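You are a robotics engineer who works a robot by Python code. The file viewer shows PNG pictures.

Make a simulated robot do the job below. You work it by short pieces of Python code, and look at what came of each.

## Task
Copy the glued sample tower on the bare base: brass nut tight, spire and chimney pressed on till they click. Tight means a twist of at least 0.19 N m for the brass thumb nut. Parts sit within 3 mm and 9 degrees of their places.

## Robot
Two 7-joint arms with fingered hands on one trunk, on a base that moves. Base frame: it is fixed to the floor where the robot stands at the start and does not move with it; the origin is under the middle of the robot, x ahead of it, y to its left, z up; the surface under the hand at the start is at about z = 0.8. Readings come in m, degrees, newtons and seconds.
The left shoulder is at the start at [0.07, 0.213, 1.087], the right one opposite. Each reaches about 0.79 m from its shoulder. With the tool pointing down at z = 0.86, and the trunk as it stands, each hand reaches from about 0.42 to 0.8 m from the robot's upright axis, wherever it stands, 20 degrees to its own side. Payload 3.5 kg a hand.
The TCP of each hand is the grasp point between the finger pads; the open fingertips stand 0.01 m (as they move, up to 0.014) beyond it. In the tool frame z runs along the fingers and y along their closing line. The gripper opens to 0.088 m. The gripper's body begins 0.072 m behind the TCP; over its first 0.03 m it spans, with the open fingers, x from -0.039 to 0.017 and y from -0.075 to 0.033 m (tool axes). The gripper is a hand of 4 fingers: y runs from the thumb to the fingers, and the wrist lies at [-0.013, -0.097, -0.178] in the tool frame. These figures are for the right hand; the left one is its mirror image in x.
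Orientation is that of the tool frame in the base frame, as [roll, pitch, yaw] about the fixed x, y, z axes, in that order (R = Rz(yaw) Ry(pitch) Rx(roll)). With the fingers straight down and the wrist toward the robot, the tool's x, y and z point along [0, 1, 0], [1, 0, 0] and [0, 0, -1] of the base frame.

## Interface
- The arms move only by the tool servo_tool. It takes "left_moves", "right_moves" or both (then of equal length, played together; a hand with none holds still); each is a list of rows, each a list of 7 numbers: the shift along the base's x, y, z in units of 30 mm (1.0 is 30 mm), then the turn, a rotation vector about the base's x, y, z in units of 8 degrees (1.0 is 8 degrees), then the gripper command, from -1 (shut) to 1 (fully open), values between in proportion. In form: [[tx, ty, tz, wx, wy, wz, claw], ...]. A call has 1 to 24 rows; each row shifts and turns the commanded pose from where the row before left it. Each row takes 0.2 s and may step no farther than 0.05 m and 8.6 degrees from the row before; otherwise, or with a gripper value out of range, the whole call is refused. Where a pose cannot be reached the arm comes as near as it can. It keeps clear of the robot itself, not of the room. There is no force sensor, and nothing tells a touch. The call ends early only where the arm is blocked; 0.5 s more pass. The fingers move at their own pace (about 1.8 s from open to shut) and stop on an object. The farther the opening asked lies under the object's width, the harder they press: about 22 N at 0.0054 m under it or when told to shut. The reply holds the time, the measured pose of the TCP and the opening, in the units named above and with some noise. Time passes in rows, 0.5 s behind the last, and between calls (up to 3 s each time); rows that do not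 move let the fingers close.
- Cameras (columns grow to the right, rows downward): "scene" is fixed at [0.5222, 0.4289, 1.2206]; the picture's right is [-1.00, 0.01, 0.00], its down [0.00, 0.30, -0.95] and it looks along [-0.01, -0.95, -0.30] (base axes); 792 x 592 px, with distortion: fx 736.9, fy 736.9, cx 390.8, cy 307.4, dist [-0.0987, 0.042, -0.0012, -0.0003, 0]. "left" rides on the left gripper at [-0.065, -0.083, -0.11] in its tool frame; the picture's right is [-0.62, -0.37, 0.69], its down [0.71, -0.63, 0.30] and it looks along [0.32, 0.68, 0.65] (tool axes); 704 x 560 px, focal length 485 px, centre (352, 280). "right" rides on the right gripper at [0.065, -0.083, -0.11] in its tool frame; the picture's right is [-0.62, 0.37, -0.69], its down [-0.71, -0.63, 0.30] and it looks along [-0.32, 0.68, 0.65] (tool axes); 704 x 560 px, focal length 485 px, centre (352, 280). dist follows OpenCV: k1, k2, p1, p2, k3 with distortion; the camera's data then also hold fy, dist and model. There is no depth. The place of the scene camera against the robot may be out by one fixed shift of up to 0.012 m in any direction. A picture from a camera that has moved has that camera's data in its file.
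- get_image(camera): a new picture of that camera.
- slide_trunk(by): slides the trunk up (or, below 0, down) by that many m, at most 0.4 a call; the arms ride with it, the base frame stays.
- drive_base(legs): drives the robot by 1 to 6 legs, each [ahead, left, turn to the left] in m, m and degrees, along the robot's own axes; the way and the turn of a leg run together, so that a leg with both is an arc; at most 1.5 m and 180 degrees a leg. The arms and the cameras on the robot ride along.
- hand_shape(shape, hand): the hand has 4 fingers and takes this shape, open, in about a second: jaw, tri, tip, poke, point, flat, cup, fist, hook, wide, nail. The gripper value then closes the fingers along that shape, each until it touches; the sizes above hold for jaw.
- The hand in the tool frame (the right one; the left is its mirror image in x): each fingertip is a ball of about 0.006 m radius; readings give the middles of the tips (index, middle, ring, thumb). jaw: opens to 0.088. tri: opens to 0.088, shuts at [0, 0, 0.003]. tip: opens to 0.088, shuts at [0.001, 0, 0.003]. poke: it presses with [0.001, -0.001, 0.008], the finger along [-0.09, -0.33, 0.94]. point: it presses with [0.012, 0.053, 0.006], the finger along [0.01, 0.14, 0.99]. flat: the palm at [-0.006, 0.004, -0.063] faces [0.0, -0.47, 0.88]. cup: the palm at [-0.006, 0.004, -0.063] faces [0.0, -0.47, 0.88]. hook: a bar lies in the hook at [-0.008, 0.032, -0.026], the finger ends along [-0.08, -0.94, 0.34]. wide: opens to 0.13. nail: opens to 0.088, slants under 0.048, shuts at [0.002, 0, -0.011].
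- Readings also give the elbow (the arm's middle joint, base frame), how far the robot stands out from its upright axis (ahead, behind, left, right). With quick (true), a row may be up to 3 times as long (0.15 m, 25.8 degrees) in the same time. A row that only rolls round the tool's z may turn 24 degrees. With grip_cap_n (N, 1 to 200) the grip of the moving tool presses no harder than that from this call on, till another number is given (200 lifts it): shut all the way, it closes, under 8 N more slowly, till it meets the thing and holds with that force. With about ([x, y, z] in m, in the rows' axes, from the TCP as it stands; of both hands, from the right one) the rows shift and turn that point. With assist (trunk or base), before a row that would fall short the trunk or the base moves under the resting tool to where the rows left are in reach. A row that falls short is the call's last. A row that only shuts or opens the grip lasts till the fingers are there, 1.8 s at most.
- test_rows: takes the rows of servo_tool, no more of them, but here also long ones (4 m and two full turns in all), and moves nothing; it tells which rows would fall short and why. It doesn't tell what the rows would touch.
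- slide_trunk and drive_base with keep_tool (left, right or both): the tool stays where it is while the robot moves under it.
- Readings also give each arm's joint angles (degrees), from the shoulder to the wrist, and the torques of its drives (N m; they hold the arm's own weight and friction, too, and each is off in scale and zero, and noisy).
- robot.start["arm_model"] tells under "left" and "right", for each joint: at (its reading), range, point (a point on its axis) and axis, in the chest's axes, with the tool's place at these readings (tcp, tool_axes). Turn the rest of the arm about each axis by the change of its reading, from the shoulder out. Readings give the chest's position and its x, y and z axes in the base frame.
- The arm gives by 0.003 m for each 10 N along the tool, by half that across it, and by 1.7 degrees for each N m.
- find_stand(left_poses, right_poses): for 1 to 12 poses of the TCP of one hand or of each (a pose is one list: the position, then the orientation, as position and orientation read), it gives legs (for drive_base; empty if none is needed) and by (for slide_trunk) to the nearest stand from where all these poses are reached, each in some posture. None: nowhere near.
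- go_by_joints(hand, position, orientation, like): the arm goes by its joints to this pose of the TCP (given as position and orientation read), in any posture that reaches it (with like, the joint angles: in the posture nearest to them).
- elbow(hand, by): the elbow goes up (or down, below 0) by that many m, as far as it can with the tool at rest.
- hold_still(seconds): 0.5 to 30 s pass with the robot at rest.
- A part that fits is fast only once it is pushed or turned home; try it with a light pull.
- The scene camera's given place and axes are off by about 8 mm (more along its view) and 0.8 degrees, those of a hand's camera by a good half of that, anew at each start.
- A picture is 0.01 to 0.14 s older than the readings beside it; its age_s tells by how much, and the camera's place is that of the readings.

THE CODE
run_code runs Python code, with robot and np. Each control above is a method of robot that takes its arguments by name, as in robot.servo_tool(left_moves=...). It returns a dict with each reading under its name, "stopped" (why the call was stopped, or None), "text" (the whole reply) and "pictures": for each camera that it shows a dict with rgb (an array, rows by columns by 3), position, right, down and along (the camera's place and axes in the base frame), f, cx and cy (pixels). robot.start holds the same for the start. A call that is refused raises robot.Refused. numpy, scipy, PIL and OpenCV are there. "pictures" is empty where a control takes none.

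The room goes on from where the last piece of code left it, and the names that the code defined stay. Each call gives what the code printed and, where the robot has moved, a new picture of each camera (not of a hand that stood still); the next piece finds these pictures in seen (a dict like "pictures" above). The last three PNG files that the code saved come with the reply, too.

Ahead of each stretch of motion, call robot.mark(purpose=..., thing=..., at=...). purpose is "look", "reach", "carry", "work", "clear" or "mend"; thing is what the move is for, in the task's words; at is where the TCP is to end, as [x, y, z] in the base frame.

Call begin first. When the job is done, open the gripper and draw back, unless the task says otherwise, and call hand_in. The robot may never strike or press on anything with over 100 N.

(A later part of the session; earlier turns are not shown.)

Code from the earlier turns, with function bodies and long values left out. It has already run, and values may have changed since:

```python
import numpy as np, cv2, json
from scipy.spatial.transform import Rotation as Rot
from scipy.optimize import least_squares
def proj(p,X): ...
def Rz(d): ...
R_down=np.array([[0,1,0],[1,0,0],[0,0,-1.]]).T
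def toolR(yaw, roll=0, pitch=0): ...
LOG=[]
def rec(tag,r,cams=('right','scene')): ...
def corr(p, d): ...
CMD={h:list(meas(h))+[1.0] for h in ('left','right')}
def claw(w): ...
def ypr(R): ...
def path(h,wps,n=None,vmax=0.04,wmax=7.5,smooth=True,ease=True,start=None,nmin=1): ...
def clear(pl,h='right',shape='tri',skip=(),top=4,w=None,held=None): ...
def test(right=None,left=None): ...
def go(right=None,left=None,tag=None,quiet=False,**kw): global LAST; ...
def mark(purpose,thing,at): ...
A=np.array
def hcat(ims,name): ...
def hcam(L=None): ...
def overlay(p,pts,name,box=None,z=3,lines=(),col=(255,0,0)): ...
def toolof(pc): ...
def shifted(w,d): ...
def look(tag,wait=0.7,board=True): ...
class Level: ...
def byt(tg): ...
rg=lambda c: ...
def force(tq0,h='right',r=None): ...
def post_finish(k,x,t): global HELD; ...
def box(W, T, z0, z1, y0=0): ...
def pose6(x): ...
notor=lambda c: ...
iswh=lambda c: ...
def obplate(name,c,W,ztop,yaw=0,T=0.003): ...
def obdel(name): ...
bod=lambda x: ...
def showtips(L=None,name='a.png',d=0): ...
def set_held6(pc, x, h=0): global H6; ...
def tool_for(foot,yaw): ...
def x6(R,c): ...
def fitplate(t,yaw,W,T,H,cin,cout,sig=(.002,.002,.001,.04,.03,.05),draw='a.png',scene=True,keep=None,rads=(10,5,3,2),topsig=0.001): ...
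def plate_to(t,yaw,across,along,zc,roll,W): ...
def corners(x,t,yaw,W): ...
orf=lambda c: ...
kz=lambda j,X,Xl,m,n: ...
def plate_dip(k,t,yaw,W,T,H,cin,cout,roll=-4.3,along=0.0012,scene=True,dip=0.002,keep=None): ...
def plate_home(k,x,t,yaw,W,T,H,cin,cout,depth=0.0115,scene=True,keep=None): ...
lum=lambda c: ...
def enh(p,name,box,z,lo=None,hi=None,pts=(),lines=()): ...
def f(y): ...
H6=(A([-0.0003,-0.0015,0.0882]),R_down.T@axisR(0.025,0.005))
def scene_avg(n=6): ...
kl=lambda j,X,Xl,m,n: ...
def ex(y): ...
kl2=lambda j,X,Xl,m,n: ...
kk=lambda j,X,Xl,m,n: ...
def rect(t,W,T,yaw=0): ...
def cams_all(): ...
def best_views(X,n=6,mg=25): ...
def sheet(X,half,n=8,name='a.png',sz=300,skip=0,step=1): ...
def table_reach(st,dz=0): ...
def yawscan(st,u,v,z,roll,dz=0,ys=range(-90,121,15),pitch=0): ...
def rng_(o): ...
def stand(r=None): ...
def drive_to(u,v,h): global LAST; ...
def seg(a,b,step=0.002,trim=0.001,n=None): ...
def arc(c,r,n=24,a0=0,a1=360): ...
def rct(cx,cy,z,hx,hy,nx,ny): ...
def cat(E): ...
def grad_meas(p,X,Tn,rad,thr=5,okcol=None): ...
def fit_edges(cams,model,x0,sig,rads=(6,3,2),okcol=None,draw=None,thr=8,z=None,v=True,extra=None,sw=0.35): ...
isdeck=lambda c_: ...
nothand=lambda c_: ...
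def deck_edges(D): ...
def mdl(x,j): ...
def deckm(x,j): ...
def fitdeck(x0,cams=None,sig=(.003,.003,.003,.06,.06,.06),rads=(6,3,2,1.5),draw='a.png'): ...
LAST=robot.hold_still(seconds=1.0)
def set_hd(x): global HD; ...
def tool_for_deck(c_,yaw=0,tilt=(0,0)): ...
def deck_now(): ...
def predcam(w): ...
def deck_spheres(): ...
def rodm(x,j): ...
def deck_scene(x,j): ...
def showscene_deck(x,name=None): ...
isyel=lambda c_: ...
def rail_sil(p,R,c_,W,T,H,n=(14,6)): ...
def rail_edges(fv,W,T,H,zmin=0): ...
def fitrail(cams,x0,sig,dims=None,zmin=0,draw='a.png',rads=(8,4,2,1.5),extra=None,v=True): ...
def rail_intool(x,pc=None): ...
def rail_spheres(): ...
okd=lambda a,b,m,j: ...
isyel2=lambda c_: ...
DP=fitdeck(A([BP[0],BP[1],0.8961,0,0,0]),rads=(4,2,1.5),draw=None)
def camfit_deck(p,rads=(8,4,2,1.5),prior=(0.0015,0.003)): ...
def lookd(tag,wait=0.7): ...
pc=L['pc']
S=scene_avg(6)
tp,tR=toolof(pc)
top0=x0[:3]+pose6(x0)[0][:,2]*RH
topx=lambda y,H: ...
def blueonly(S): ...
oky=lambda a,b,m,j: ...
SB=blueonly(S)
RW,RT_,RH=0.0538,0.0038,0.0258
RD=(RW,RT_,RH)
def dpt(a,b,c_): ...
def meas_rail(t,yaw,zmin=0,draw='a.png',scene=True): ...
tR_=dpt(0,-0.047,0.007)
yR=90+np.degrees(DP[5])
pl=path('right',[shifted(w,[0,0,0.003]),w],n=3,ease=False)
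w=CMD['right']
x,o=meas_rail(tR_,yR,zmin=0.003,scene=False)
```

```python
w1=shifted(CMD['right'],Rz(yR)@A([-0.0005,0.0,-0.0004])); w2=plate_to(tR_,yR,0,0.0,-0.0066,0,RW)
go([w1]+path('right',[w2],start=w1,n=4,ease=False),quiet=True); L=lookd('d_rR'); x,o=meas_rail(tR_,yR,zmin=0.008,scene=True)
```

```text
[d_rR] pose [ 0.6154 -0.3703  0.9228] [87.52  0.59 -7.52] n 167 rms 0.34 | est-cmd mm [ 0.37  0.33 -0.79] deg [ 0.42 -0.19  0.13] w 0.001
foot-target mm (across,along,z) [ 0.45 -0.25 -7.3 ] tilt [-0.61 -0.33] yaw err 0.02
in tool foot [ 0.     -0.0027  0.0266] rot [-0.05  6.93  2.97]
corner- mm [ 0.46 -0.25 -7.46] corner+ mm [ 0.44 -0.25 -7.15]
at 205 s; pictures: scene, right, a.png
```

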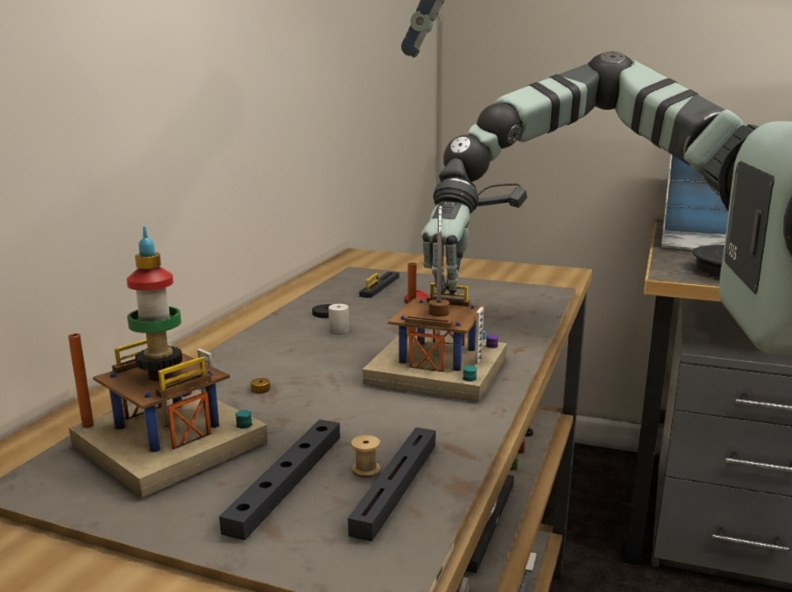

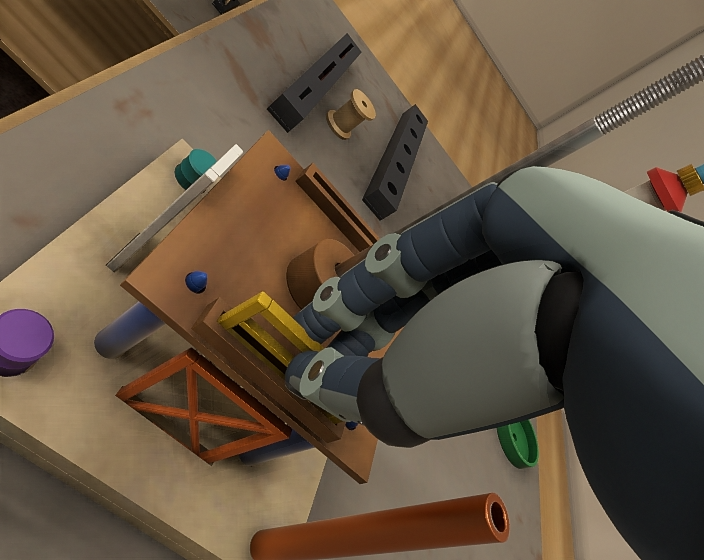

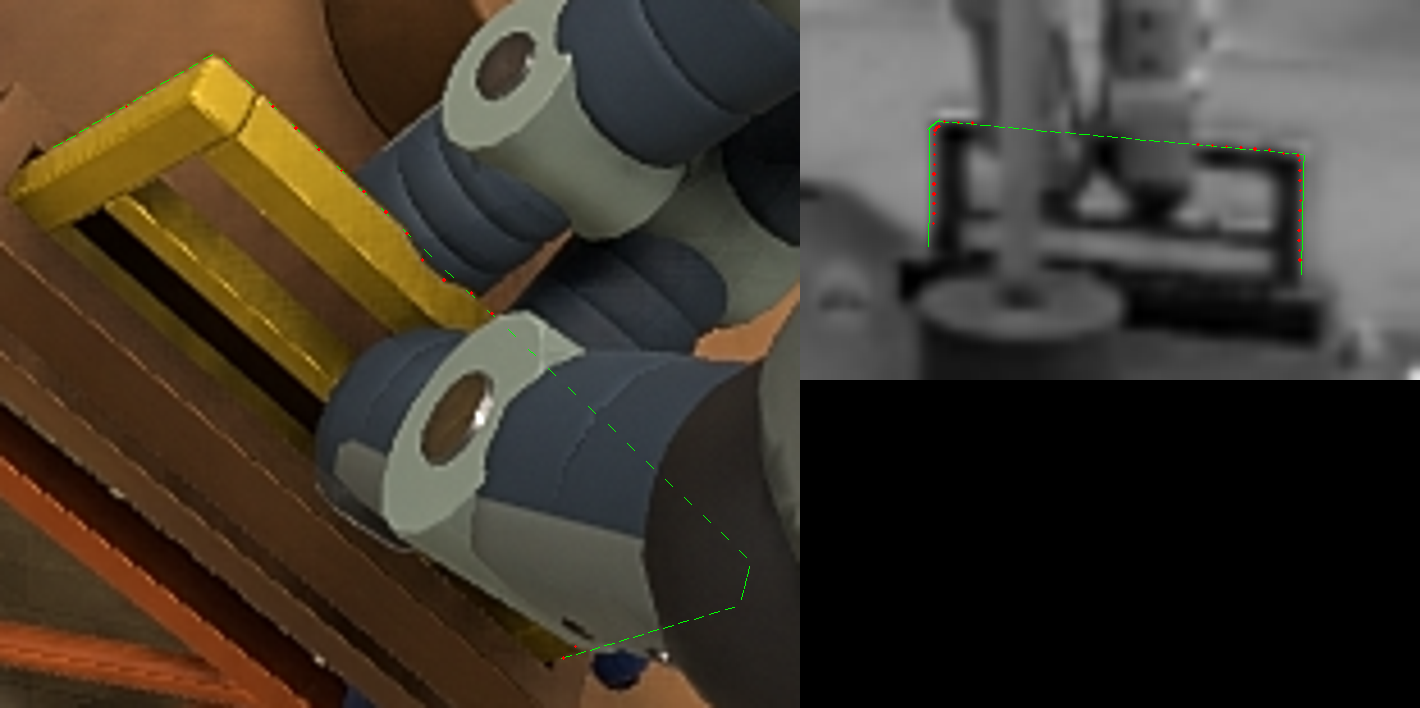

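```python
obplate('railR',tR_,0.054,0.9222,yaw=90)
RA=A([0.8444,-0.6445,0.841])
p,R,c_=CMD['right']; o=claw(0.015); st0=[p,R,o]
hv=[RA+[0,0,0.022],toolR(0),claw(0.017)]
pl=[st0,[p+[0,0,0.006],R,o]]; st1=pl[-1]
pl+=path('right',[(p+[0,-0.004,0.028],None,o),(p+[0.0,-0.07,0.05],toolR(75),None),(A([0.72,-0.56,0.95]),toolR(35),None),(RA+[-0.008,0.005,0.055],toolR(2),None),hv],start=st1,vmax=0.04)
clear(pl[1:],top=6); 
mark('clear','yellow railing',pl[3][0]); go(pl[:4],quiet=True); rec('rel_rR',LAST); LOG[-1]['pc']=hcam()
mark('reach','yellow railing',RA); go(pl[4:],quiet=True); L=look('h_railA',board=False)
xa=fitrail([L['pc']],np.r_[RA[:2],0.8152,0,0,0],[.002,.003,.0005,.02,.003,.01],dims=RD,zmin=0.006); rail_intool(xa)
```

```text
n 16 ik 0.1 q [109.  41.  39.  52.  32. -15. -53.] clear mm: [('railR', 3, 1, 28), ('deck', 10, 1, 28), ('rod', 15, 1, 6), ('railA', 15, 16, 28), ('hub', 17, 1, 0), ('chimney', 23, 1, 27)]
[h_railA] pose [ 0.8437 -0.6442  0.8631] [-0.19 -0.07  0.39] nb 0 | est-cmd mm [-0.69  0.35  0.13] deg [-0.07  0.39 -0.19] | rep-est [-1.04  0.52  0.19] w 0.0158
fit [ 0.8451 -0.6455  0.8152 -0.001  -0.0002 -0.0006] 
 sd*1e3 [ 0.45  0.16  0.49 13.14  2.83  4.29] n [26] rms 0.1
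top in tool mm [-1.35  1.47 22.09]
at 211 s; pictures: scene, right, a.png
```

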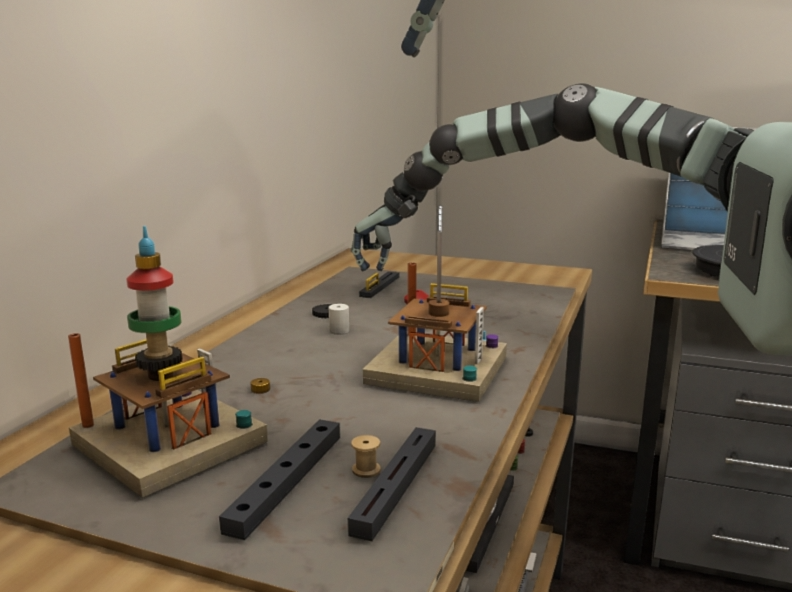

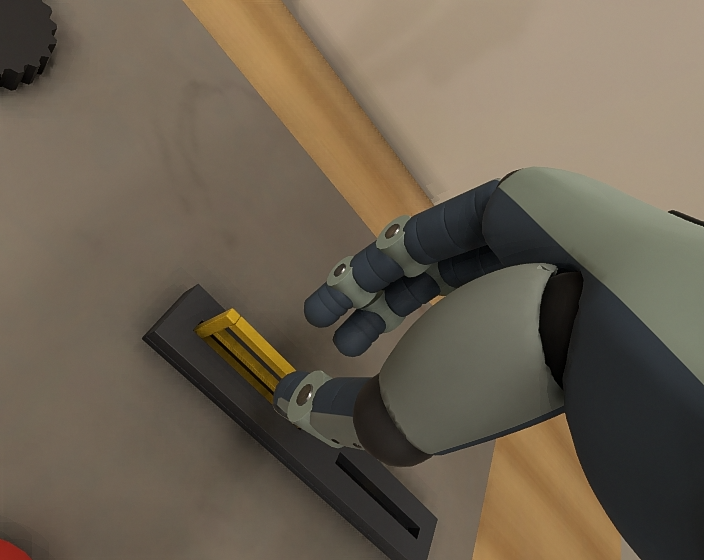

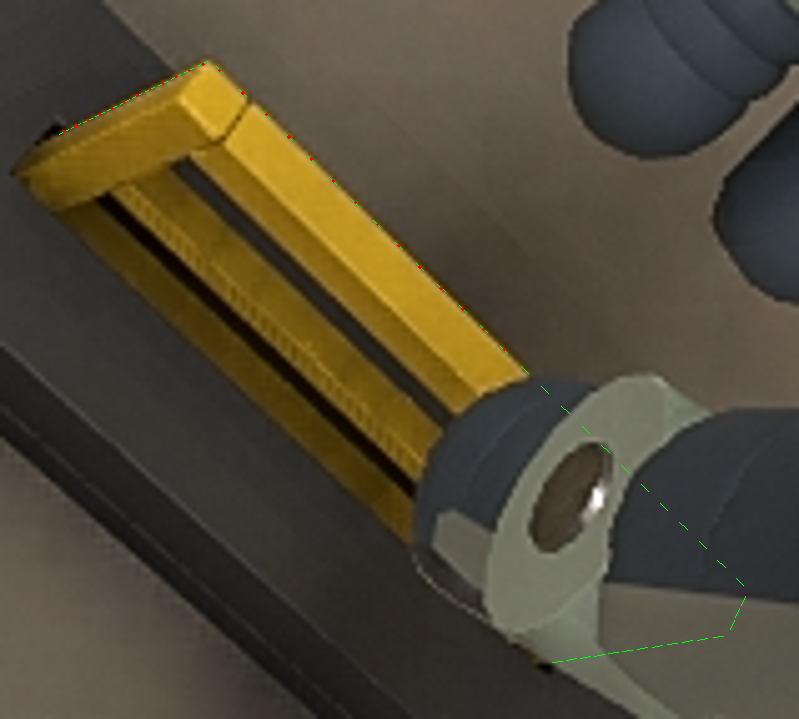

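```python
pB=byt('g_railB')['pc']
def rackm(x,j):  # far edges of the rack's top and near foot edge
    u0,u1,v0,v1,zt,zb=x[:6]; E=[seg((u1,v0,zt),(u1,v1,zt),n=50),seg((u0,v0,zb),(u0,v1,zb),n=50),seg((u0,v1,zt),(u1,v1,zt),n=10),seg((u0,v0,zt),(u1,v0,zt),n=10)]
    return cat(E)
dark=lambda c_:(c_.max(1)<80)&(c_.max(1)-c_.min(1)<14)&(c_[:,0]>=c_[:,2]-3); tab=lambda c_:(c_[:,0]>75)&(c_[:,0]>c_[:,2]+8)&(c_[:,0]<c_[:,2]+40)
okr=lambda a,b,m,j=0:(dark(a)&tab(b))|(dark(b)&tab(a))
xk=fit_edges([pB,byt('h_railB')['pc']],rackm,[0.8329,0.8565,-0.6079,-0.757,0.8202,0.8101],[.002,.002,.002,.004,1e-5,1e-5],rads=(8,4,2),okcol=okr)
def camfit(p,X,Tn,okc,rads=(8,4,2),prior=(0.0015,0.003)):
    d=np.zeros(6)
    for rad in rads:
        ok,m,n=grad_meas(corr(p,d),X,Tn,rad,8,okc)
        f=lambda x:np.r_[((proj(corr(p,x),X[ok])-m[ok])*n[ok]).sum(1)/0.35,x[:3]/prior[0],x[3:]/prior[1]]
        d=least_squares(f,d,loss='cauchy',f_scale=max(1,rad/2),x_scale=[1e-3]*3+[3e-3]*3).x
    return d,int(ok.sum())
d,n=camfit(L['pc'],*rackm(xk,0),okr); print(d,n); L['pc']=corr(L['pc'],d); CMD['right'][0]=toolof(L['pc'])[0]
xa=fitrail([L['pc']],np.r_[RA[:2],0.8152,0,0,0],[.002,.003,.0003,.02,.003,.01],dims=RD,zmin=0.006,draw=None); rail_intool(xa)
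```

```text
fit [ 0.8324  0.8567 -0.6073 -0.7578  0.8202  0.8101] 
 sd*1e3 [0.04 0.05 0.05 0.06 0.01 0.01] n [15, 29] rms 0.51
[ 0.0001  0.0047 -0.0018  0.0226 -0.001   0.0055] 58
fit [ 0.8445 -0.6458  0.8152 -0.026  -0.0015  0.0029] 
 sd*1e3 [ 0.41  0.12  0.3  14.09  2.83  4.  ] n [27] rms 0.11
top in tool mm [-1.44  1.71 22.49]
at 211 s; pictures: none, as the robot has not moved
```

```python
w=[CMD['right'][0]+[0.0011,-0.0009,-0.0222],toolR(0),claw(0.016)]
CMD['right'][0]=A([0.8437,-0.6442,0.8631]); w[0]=CMD['right'][0]+[0.0011,-0.0009,-0.0222]
go(path('right',[w],vmax=0.012),quiet=True); L=look('g_railA',board=False)
xa=fitrail([L['pc']],np.r_[RA[:2],0.8152,0,0,0],[.002,.003,.0005,.02,.003,.01],dims=RD,zmin=0.006,draw=None); rail_intool(xa)
hcat([overlay(q,[],None,[210,270,380,440],4) for q in (pB,L['pc'])],'a.png')
```

```text
[g_railA] pose [ 0.8444 -0.6452  0.841 ] [-0.07 -0.2   0.26] nb 0 | est-cmd mm [-0.35 -0.13  0.14] deg [-0.2   0.26 -0.07] | rep-est [-0.53 -0.19  0.22] w 0.0158
fit [ 0.8443 -0.6455  0.8152 -0.0035 -0.0002 -0.0004] 
 sd*1e3 [ 0.48  0.17  0.49 12.64  2.8   3.52] n [26] rms 0.11
top in tool mm [-0.32 -0.21  0.04]
at 212 s; pictures: scene, right, a.png
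```

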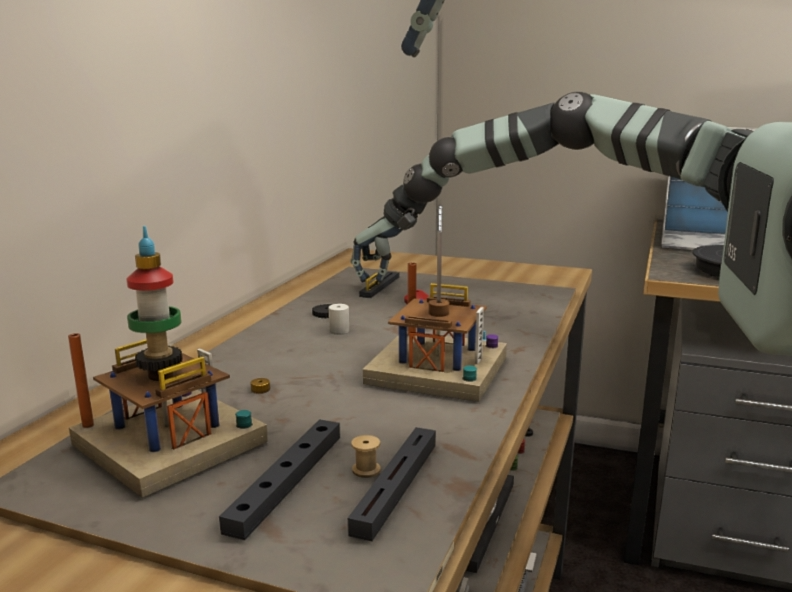

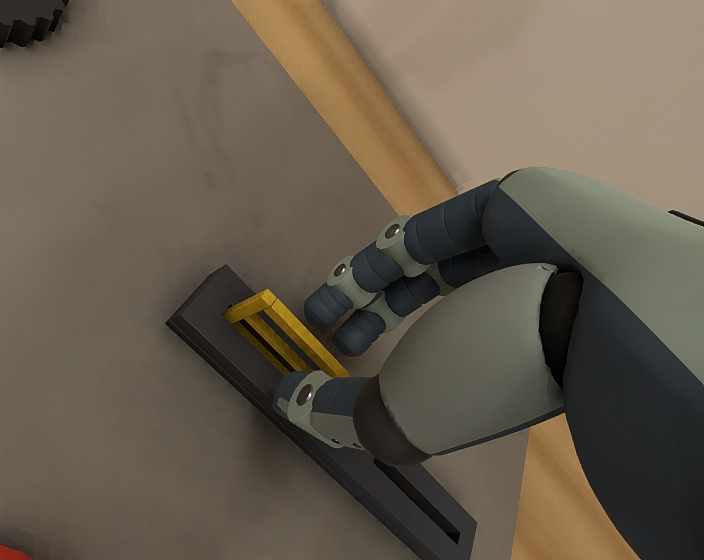

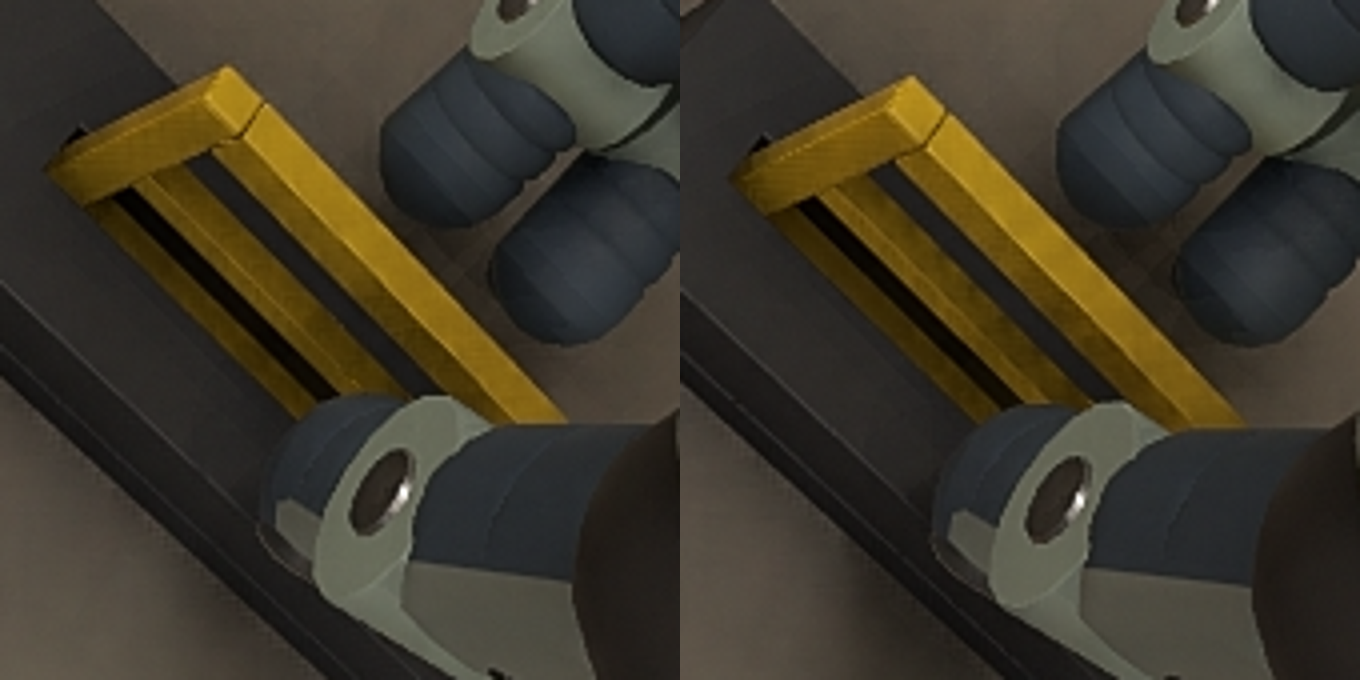

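```python
w=CMD['right']; go([[w[0],w[1],-1.0]],grip_cap_n=10,quiet=True); L=look('c_railA',board=False)
xa=fitrail([L['pc']],xa,[.001,.0015,.0005,.04,.02,.03],dims=RD,zmin=0.006,draw=None); rail_intool(xa); set_held6(L['pc'],xa); obdel('railA')
p,R,c_=CMD['right']; st0=[p+[0,0,0.012],R,c_]
pl=[[p+[0,0,0.003],R,c_],st0]+path('right',[(p+[-0.012,0.005,0.06],toolR(-3),None),(A([0.68,-0.55,0.965]),toolR(-25),None),(A([0.545,-0.475,0.985]),toolR(-45),None)],start=st0,vmax=0.04,wmax=7.5)
clear(pl[1:],held=rail_spheres(),top=6,w=0.003); test(pl)
```

```text
[c_railA] pose [ 0.8442 -0.6453  0.8412] [-0.08 -0.21  0.27] nb 0 | est-cmd mm [-0.27 -0.06  0.12] deg [-0.21  0.27 -0.08] | rep-est [-0.41 -0.09  0.18] w 0.0012
fit [ 0.8438 -0.6462  0.8153  0.0202  0.0222  0.0004] 
 sd*1e3 [ 0.58  0.28  0.39 24.97  9.32  7.67] n [27] rms 0.13
top in tool mm [-0.32  0.19  0.03]
in tool foot [-0.0008 -0.0002  0.0258] rot [-1.06  0.89  0.1 ]
n 12 ik 0.1 q [151.  24.  52. 135.  82. -16.  55.] clear mm: [('floor', 8, 1, 72), ('roof', 63, 1, 30), ('rod', 73, 10, 55), ('railR', 95, 12, 72), ('deck', 96, 12, 72), ('gear', 98, 1, 72)]
every row is in reach
right fingertips at the last pose, as now bent (base frame): [[0.348, -0.64, 0.983], [0.335, -0.646, 0.984], [0.318, -0.641, 1.037], [0.336, -0.632, 0.985]]
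at 213 s; pictures: scene, right
```

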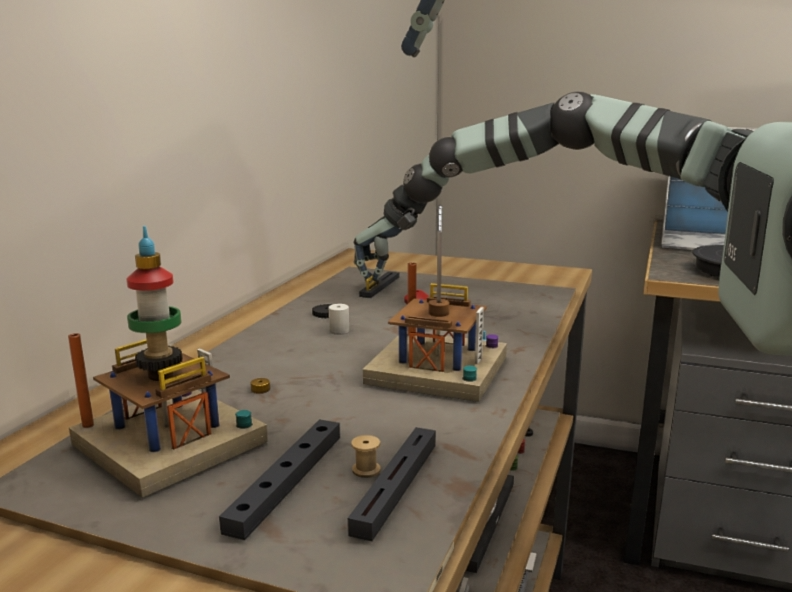

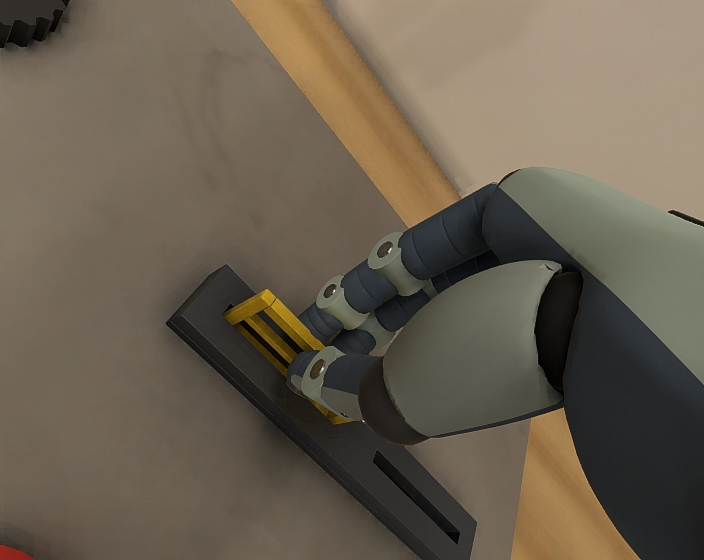

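```python
tL_=dpt(0,0.047,0.007); yL=-90+np.degrees(DP[5])
mark('carry','yellow railing',tL_+[0,0,0.021]); go(pl); L=look('pre3',board=False,wait=0)
p,R,c_=CMD['right']; clear([[p+[0.004*k/6,0.218*k/6,0],R,c_] for k in range(1,7)],held=rail_spheres(),w=0.003)
```

```text
t216.6 right at [ 0.545  -0.4753  0.9862] ypr [-45.2  -0.2   0.2] err mm [ 0.  -0.3  1.2] deg [ 0.    0.28 -0.2 ] w 0.0012 
  q [157.7, 18.8, 44.7, 135.1, 73.0, -18.2, 55.2] tq [7.95, -0.37, 2.51, -3.01, 0.61, 0.17, 0.02] elb [ 0.364 -0.566  1.342] chest [ 0.121  -0.3159  1.0872]
[pre3] pose [ 0.5448 -0.4753  0.9857] [-45.28  -0.2    0.01] nb 0 | est-cmd mm [-0.19 -0.34  0.69] deg [-0.13  0.15 -0.28] | rep-est [-0.29 -0.5   1.03] w 0.0012
n 6 ik 0.0 q [148. -18.  56.  97.  74. -36.  57.] clear mm: [('rod', 33, 5, 9), ('railR', 43, 3, 72), ('lad', 50, 4, 69), ('deck', 56, 3, 72)]
at 217 s; pictures: scene, right
```

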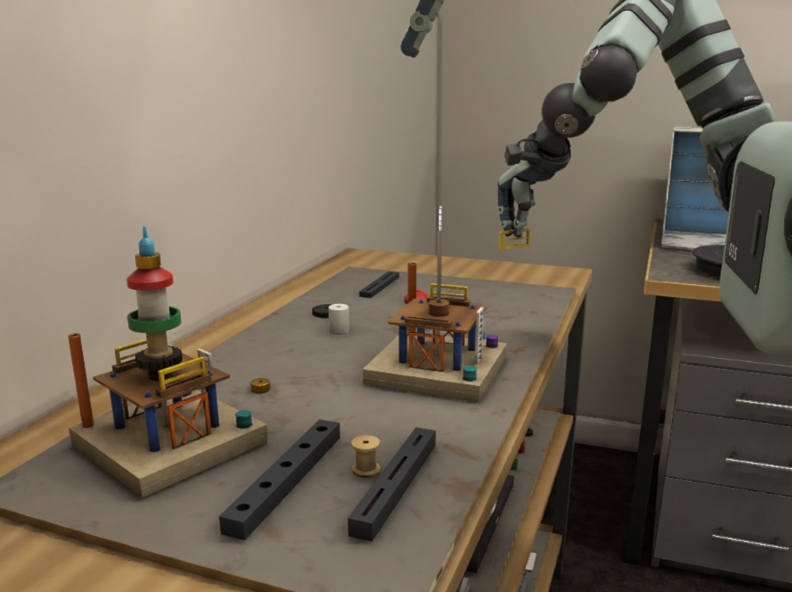

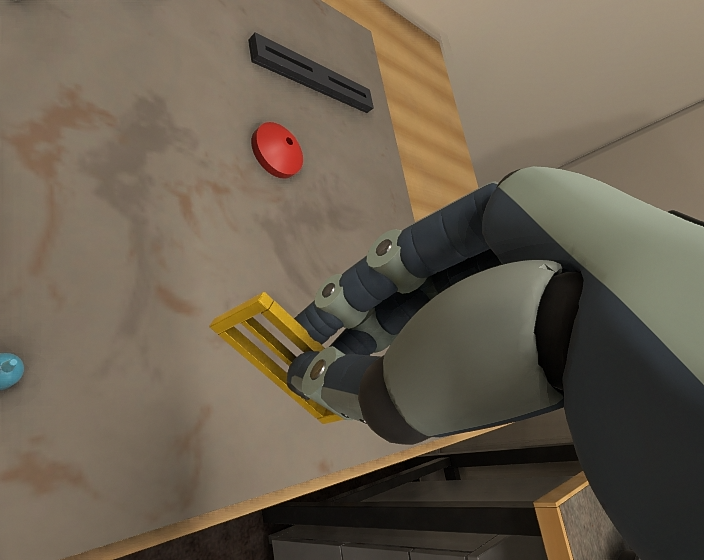

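```python
drive_to(0.12,-0.10,10); L=lookd('stand3')
# railing in the fingers
pc=L['pc']; tp,tR=toolof(pc); x0=x6(tR@H6[1],tp+tR@H6[0]); top0=topx(x0,RH)+[0,0,-0.001]
x=fitrail([pc,blueonly(scene_avg(4))],x0,[.003,.003,.002,.1,.1,.06],dims=RD,rads=(10,6,3,2,1.5),extra=lambda y:(topx(y,RH)-top0)/0.0008); rail_intool(x); set_held6(pc,x)
```

```text
stopped None stand [ 0.1211 -0.0998  9.6   ]
t218.8 right at [ 0.5498 -0.2607  0.9874] ypr [-45.4  -0.3  -0.1] err mm [0. 0. 0.] deg [0. 0. 0.] w 0.0019 
  q [157.7, 18.9, 44.7, 135.0, 73.0, -18.2, 55.0] tq [7.89, -0.64, 2.3, -2.91, 0.73, 0.19, 0.04] elb [ 0.369 -0.352  1.342] chest [ 0.1266 -0.0978  1.0871]
[stand3] pose [ 0.5494 -0.2598  0.9872] [-45.25  -0.33   0.11] n 214 rms 0.2 | est-cmd mm [-0.48  0.87 -0.19] deg [0.13 0.17 0.14] w 0.0019
fit [ 0.548  -0.2592  0.9599  0.0802 -0.0725 -0.7302] 
 sd*1e3 [0.04 0.09 0.1  3.22 2.92 2.03] n [50, 53] rms 0.2
top in tool mm [-0.41  1.39  1.65]
in tool foot [-0.0004 -0.0013  0.0273] rot [0.17 6.05 3.43]
at 219 s; pictures: scene, right, left, a.png
```

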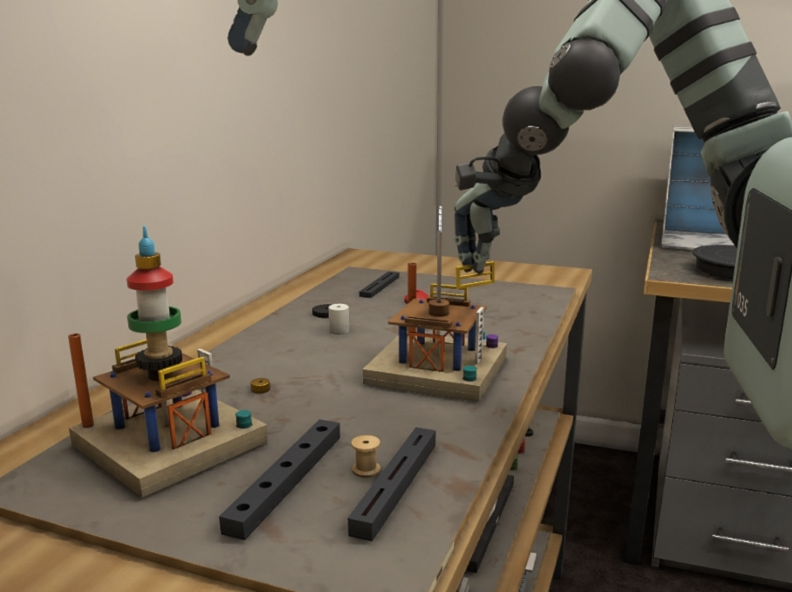

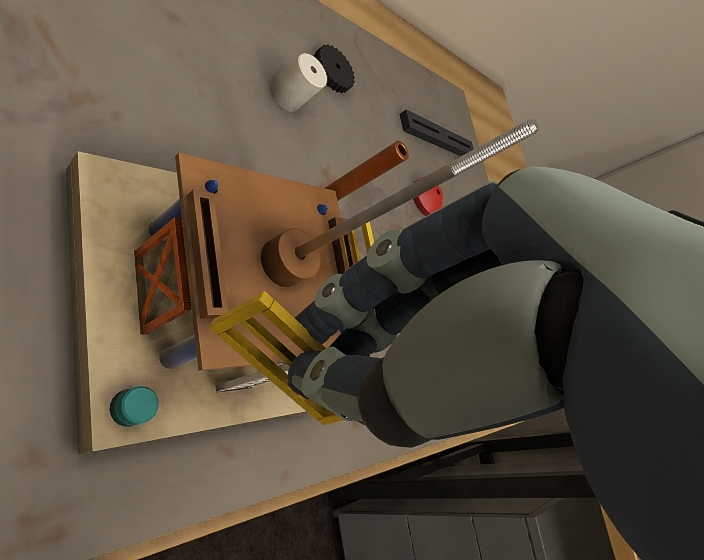

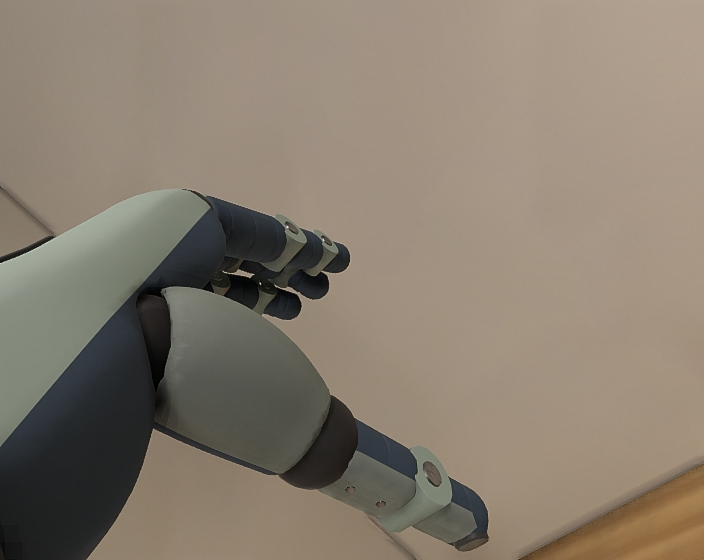

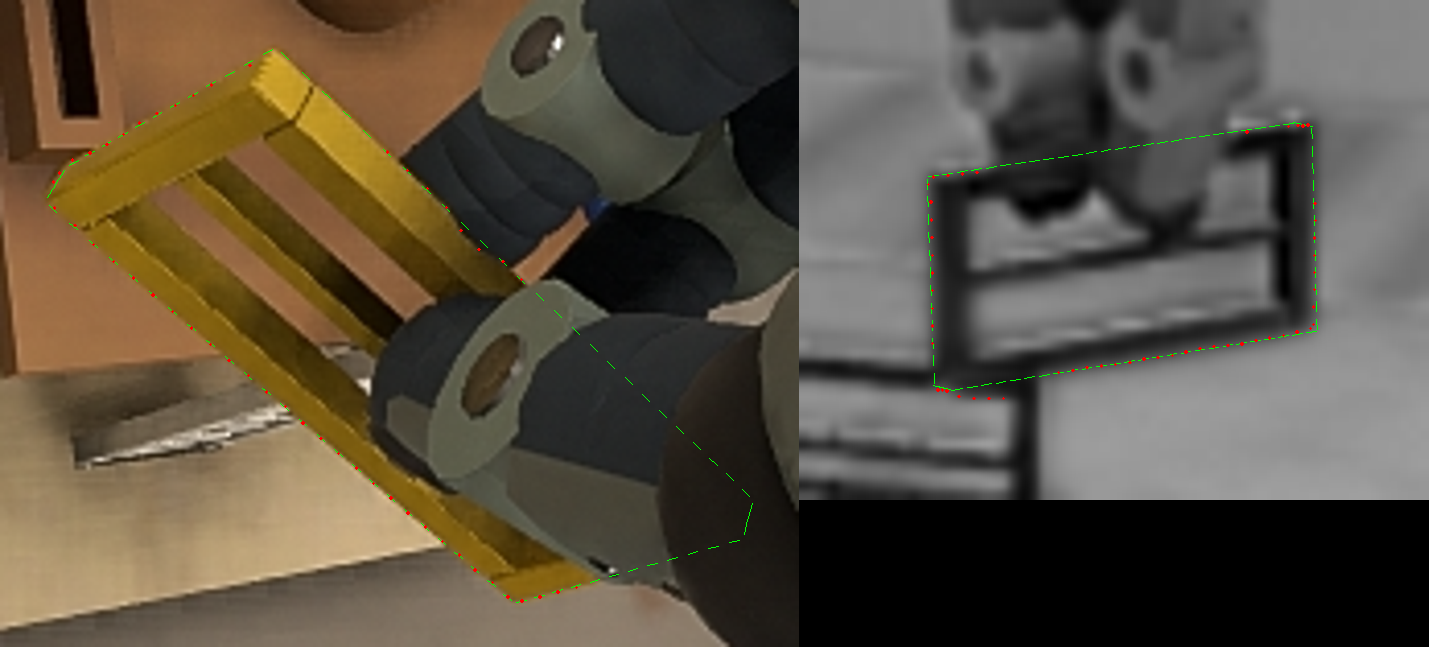

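```python
hv=plate_to(tL_,yL,0,0.0012,0.005,-2.6,RW); print(ypr(hv[1]))
pl=path('right',[(hv[0]+[-0.008,0.022,0.022],toolR(-86,2,-5),None),hv],vmax=0.025,wmax=7)
clear(pl,held=rail_spheres(),top=5,w=0.003); test(pl)
```

```text
[-92.98   2.6   -5.9 ]
n 9 ik 0.0 q [134.   1.  32.  99.  82. -35.  75.] clear mm: [('deck', 5, 9, 57), ('postA', 11, 9, 57), ('postB', 13, 9, 72), ('rod', 18, 9, 6), ('brL', 24, 9, 57)]
every row is in reach
right fingertips at the last pose, as now bent (base frame): [[0.48, -0.486, 0.935], [0.466, -0.48, 0.934], [0.458, -0.46, 0.99], [0.478, -0.473, 0.934]]
at 219 s; pictures: scene
```

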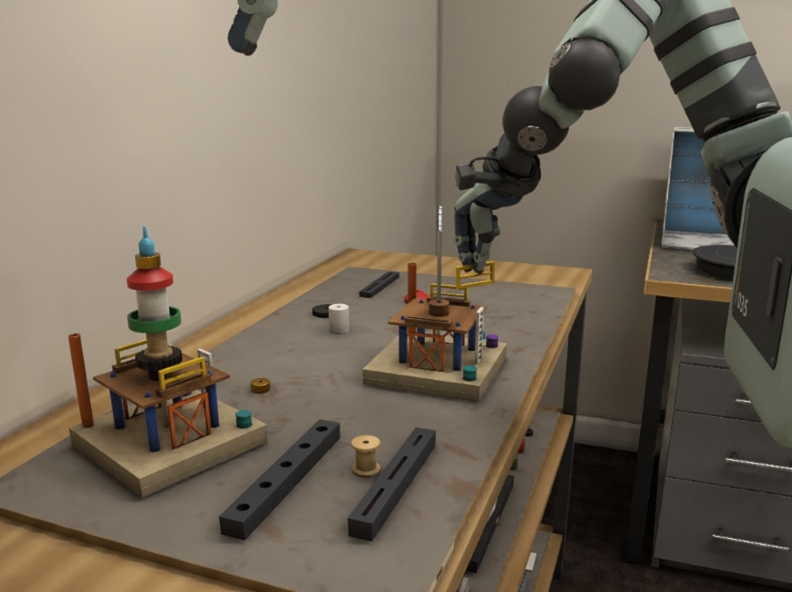

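```python
go(pl); L=lookd('h_rL'); x,o=meas_rail(tL_,yL)
```

```text
t221.0 right at [ 0.6137 -0.2762  0.9375] ypr [-92.9   2.8  -6.3] err mm [-0.9 -1.8  0.6] deg [-0.41 -0.18  0.06] w 0.0014 
  q [139.5, -6.4, 22.4, 102.5, 68.5, -40.7, 80.4] tq [13.2, 2.17, 0.76, -2.69, 0.89, 0.17, 0.07] elb [ 0.427 -0.217  1.291] chest [ 0.1272 -0.0994  1.0869]
[h_rL] pose [ 0.6142 -0.2761  0.9359] [-92.68   2.8   -6.51] n 211 rms 0.22 | est-cmd mm [-0.37 -1.77 -1.03] deg [-0.63 -0.17  0.27] w 0.0014
foot-target mm (across,along,z) [1.83 1.29 5.34] tilt [-0.97 -3.13] yaw err -0.91
in tool foot [-0.     -0.0016  0.0272] rot [0.48 5.72 2.23]
corner- mm [1.42 1.34 3.87] corner+ mm [2.25 1.25 6.81]
at 221 s; pictures: scene, right, a.png
```

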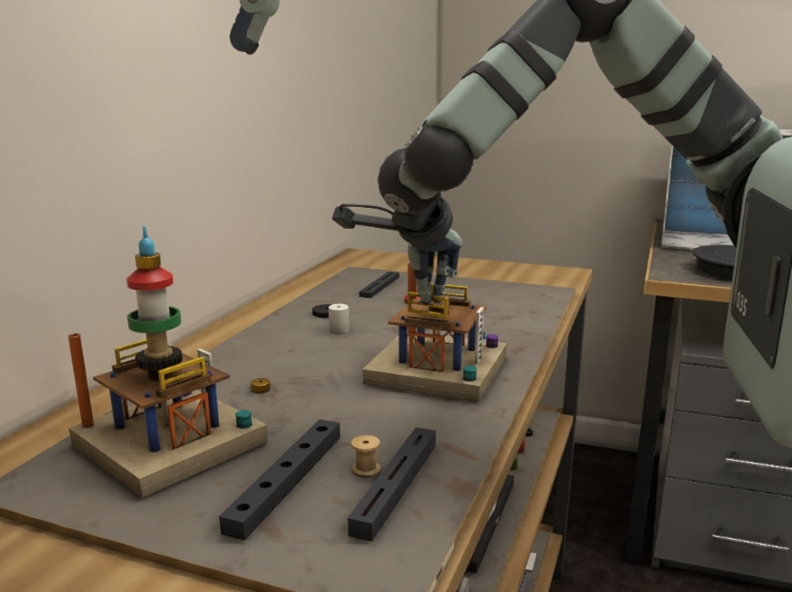

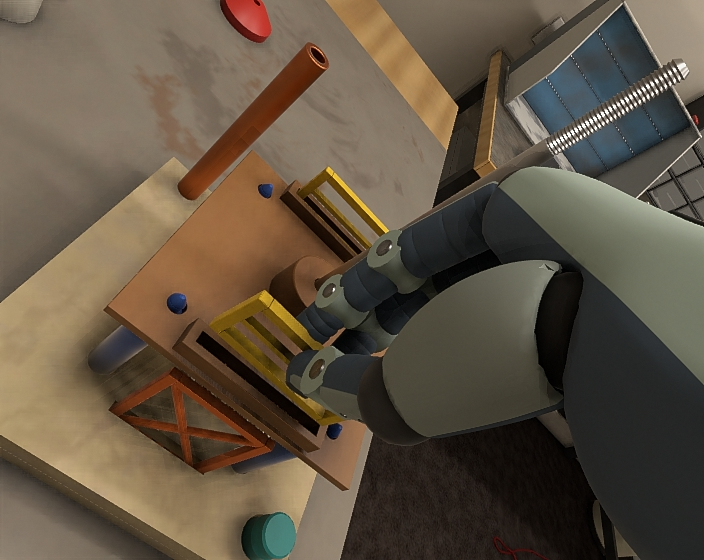

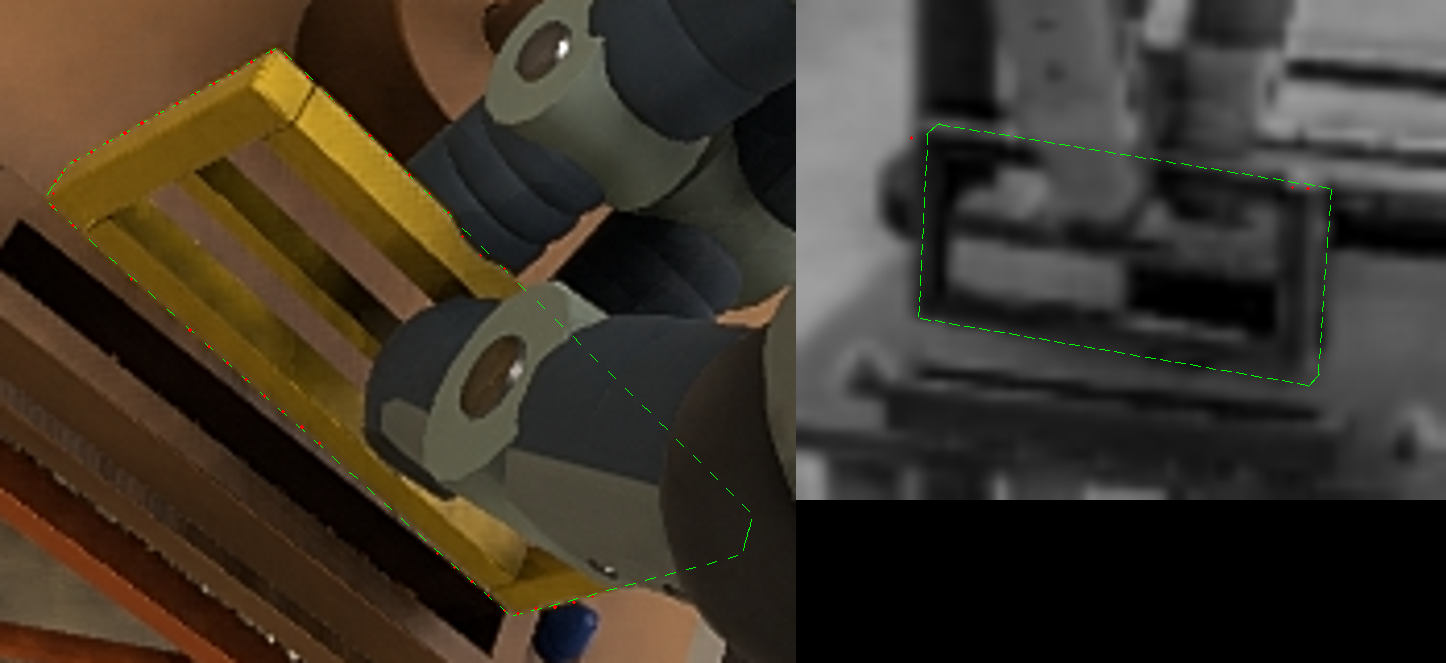

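```python
w=plate_to(tL_,yL-0.1,0.0001,0.0012,0.0015,-2.7,RW)
go([shifted(w,[0,0,0.001]),w],quiet=True); L=lookd('i_rL'); x,o=meas_rail(tL_,yL,scene=False)
```

```text
[i_rL] pose [ 0.6152 -0.2747  0.9331] [-92.02   2.15  -5.25] n 186 rms 0.21 | est-cmd mm [ 0.85  0.15 -0.21] deg [ 0.37  0.16 -0.12] w 0.0013
foot-target mm (across,along,z) [-0.57  2.11  3.05] tilt [ 0.33 -2.45] yaw err 0.01
in tool foot [ 0.0001 -0.0019  0.0267] rot [0.4  5.67 2.47]
corner- mm [-0.56  2.14  1.9 ] corner+ mm [-0.57  2.09  4.2 ]
at 222 s; pictures: scene, a.png
```

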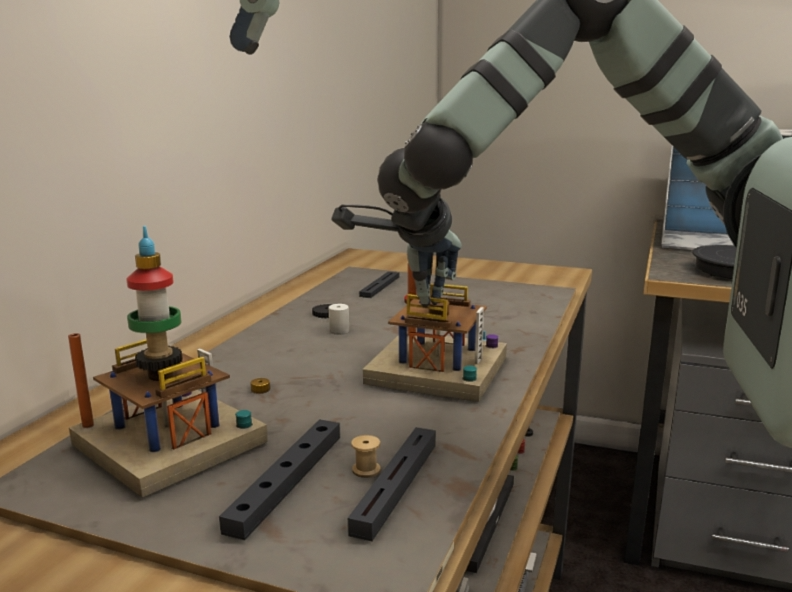

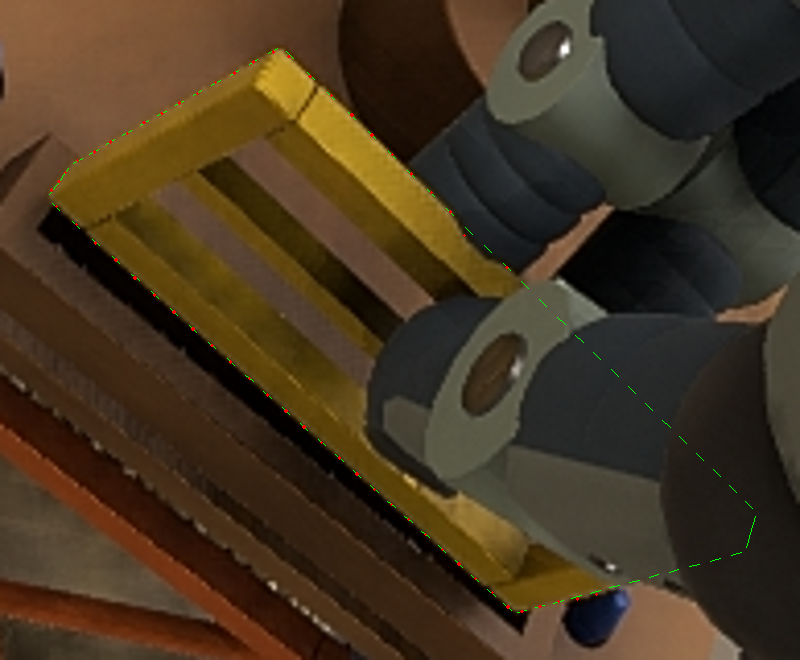

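```python
w=shifted(CMD['right'],Rz(yL)@A([0.0004,-0.0007,0])); go([shifted(w,[0,0,-0.0008]),shifted(w,[0,0,-0.0034])],quiet=True); L=lookd('j_rL'); x,o=meas_rail(tL_,yL,zmin=0.003,scene=False)
```

```text
[j_rL] pose [ 0.6142 -0.2749  0.93  ] [-91.92   2.1   -5.14] n 178 rms 0.21 | est-cmd mm [-0.26  0.19  0.27] deg [0.11 0.05 0.11] w 0.0013
foot-target mm (across,along,z) [-0.03  0.86  0.01] tilt [-0.66 -1.74] yaw err -0.24
in tool foot [-0.0001 -0.0015  0.0266] rot [-0.25  4.56  2.16]
corner- mm [-0.14  0.87 -0.81] corner+ mm [0.07 0.85 0.82]
at 223 s; pictures: scene, right, a.png
```

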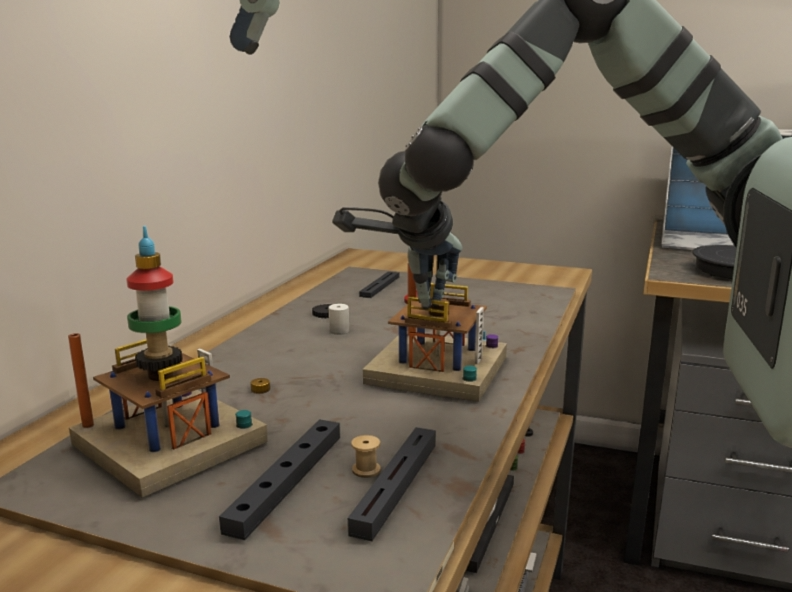

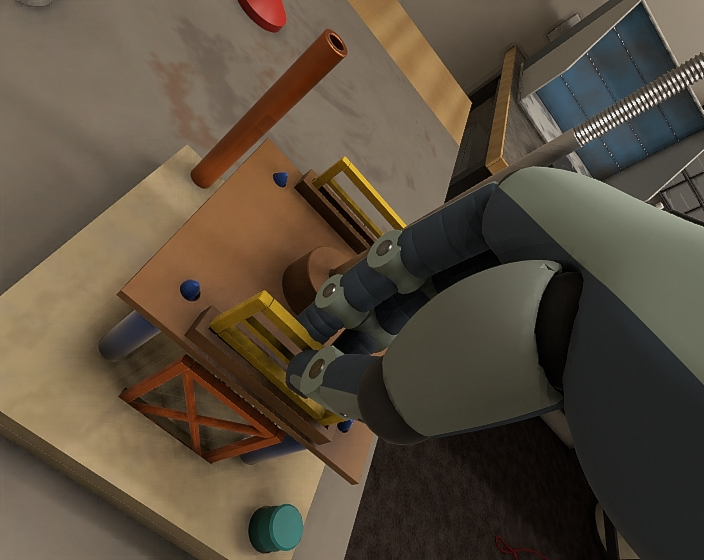

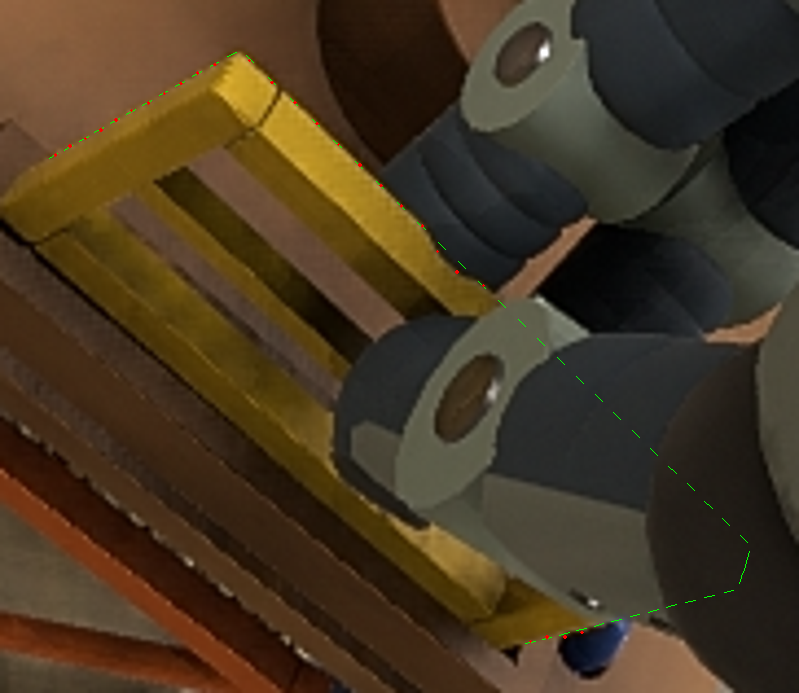

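```python
H6=(A([0.0001,-0.0018,0.0268]),R_down.T@Rot.from_rotvec(np.radians([0.3,5.6,2.4])).as_matrix())
w1=shifted(CMD['right'],Rz(yL)@A([0.0003,-0.0009,-0.0003])); w2=plate_to(tL_,yL,0.0001,-0.0001,-0.0064,0,RW); print((w2[0]-CMD['right'][0])*1000,ypr(w2[1]))
go([w1]+path('right',[w2],start=w1,n=4,ease=False),quiet=True); L=lookd('d_rL'); x,o=meas_rail(tL_,yL,zmin=0.008,scene=False)
```

```text
[-0.1317 -0.2578 -6.1536] [-91.95  -0.18  -5.6 ]
[d_rL] pose [ 0.6143 -0.2757  0.9228] [-91.61   0.34  -5.61] n 184 rms 0.21 | est-cmd mm [ 0.19 -0.52 -1.03] deg [-0.02 -0.52  0.34] w 0.0006
foot-target mm (across,along,z) [ 0.59  0.1  -7.28] tilt [-0.31 -0.56] yaw err 0.84
in tool foot [-0.0001 -0.0018  0.0266] rot [0.37 5.32 2.9 ]
corner- mm [ 0.98  0.11 -7.54] corner+ mm [ 0.2   0.1  -7.02]
at 225 s; pictures: scene, right, a.png
```

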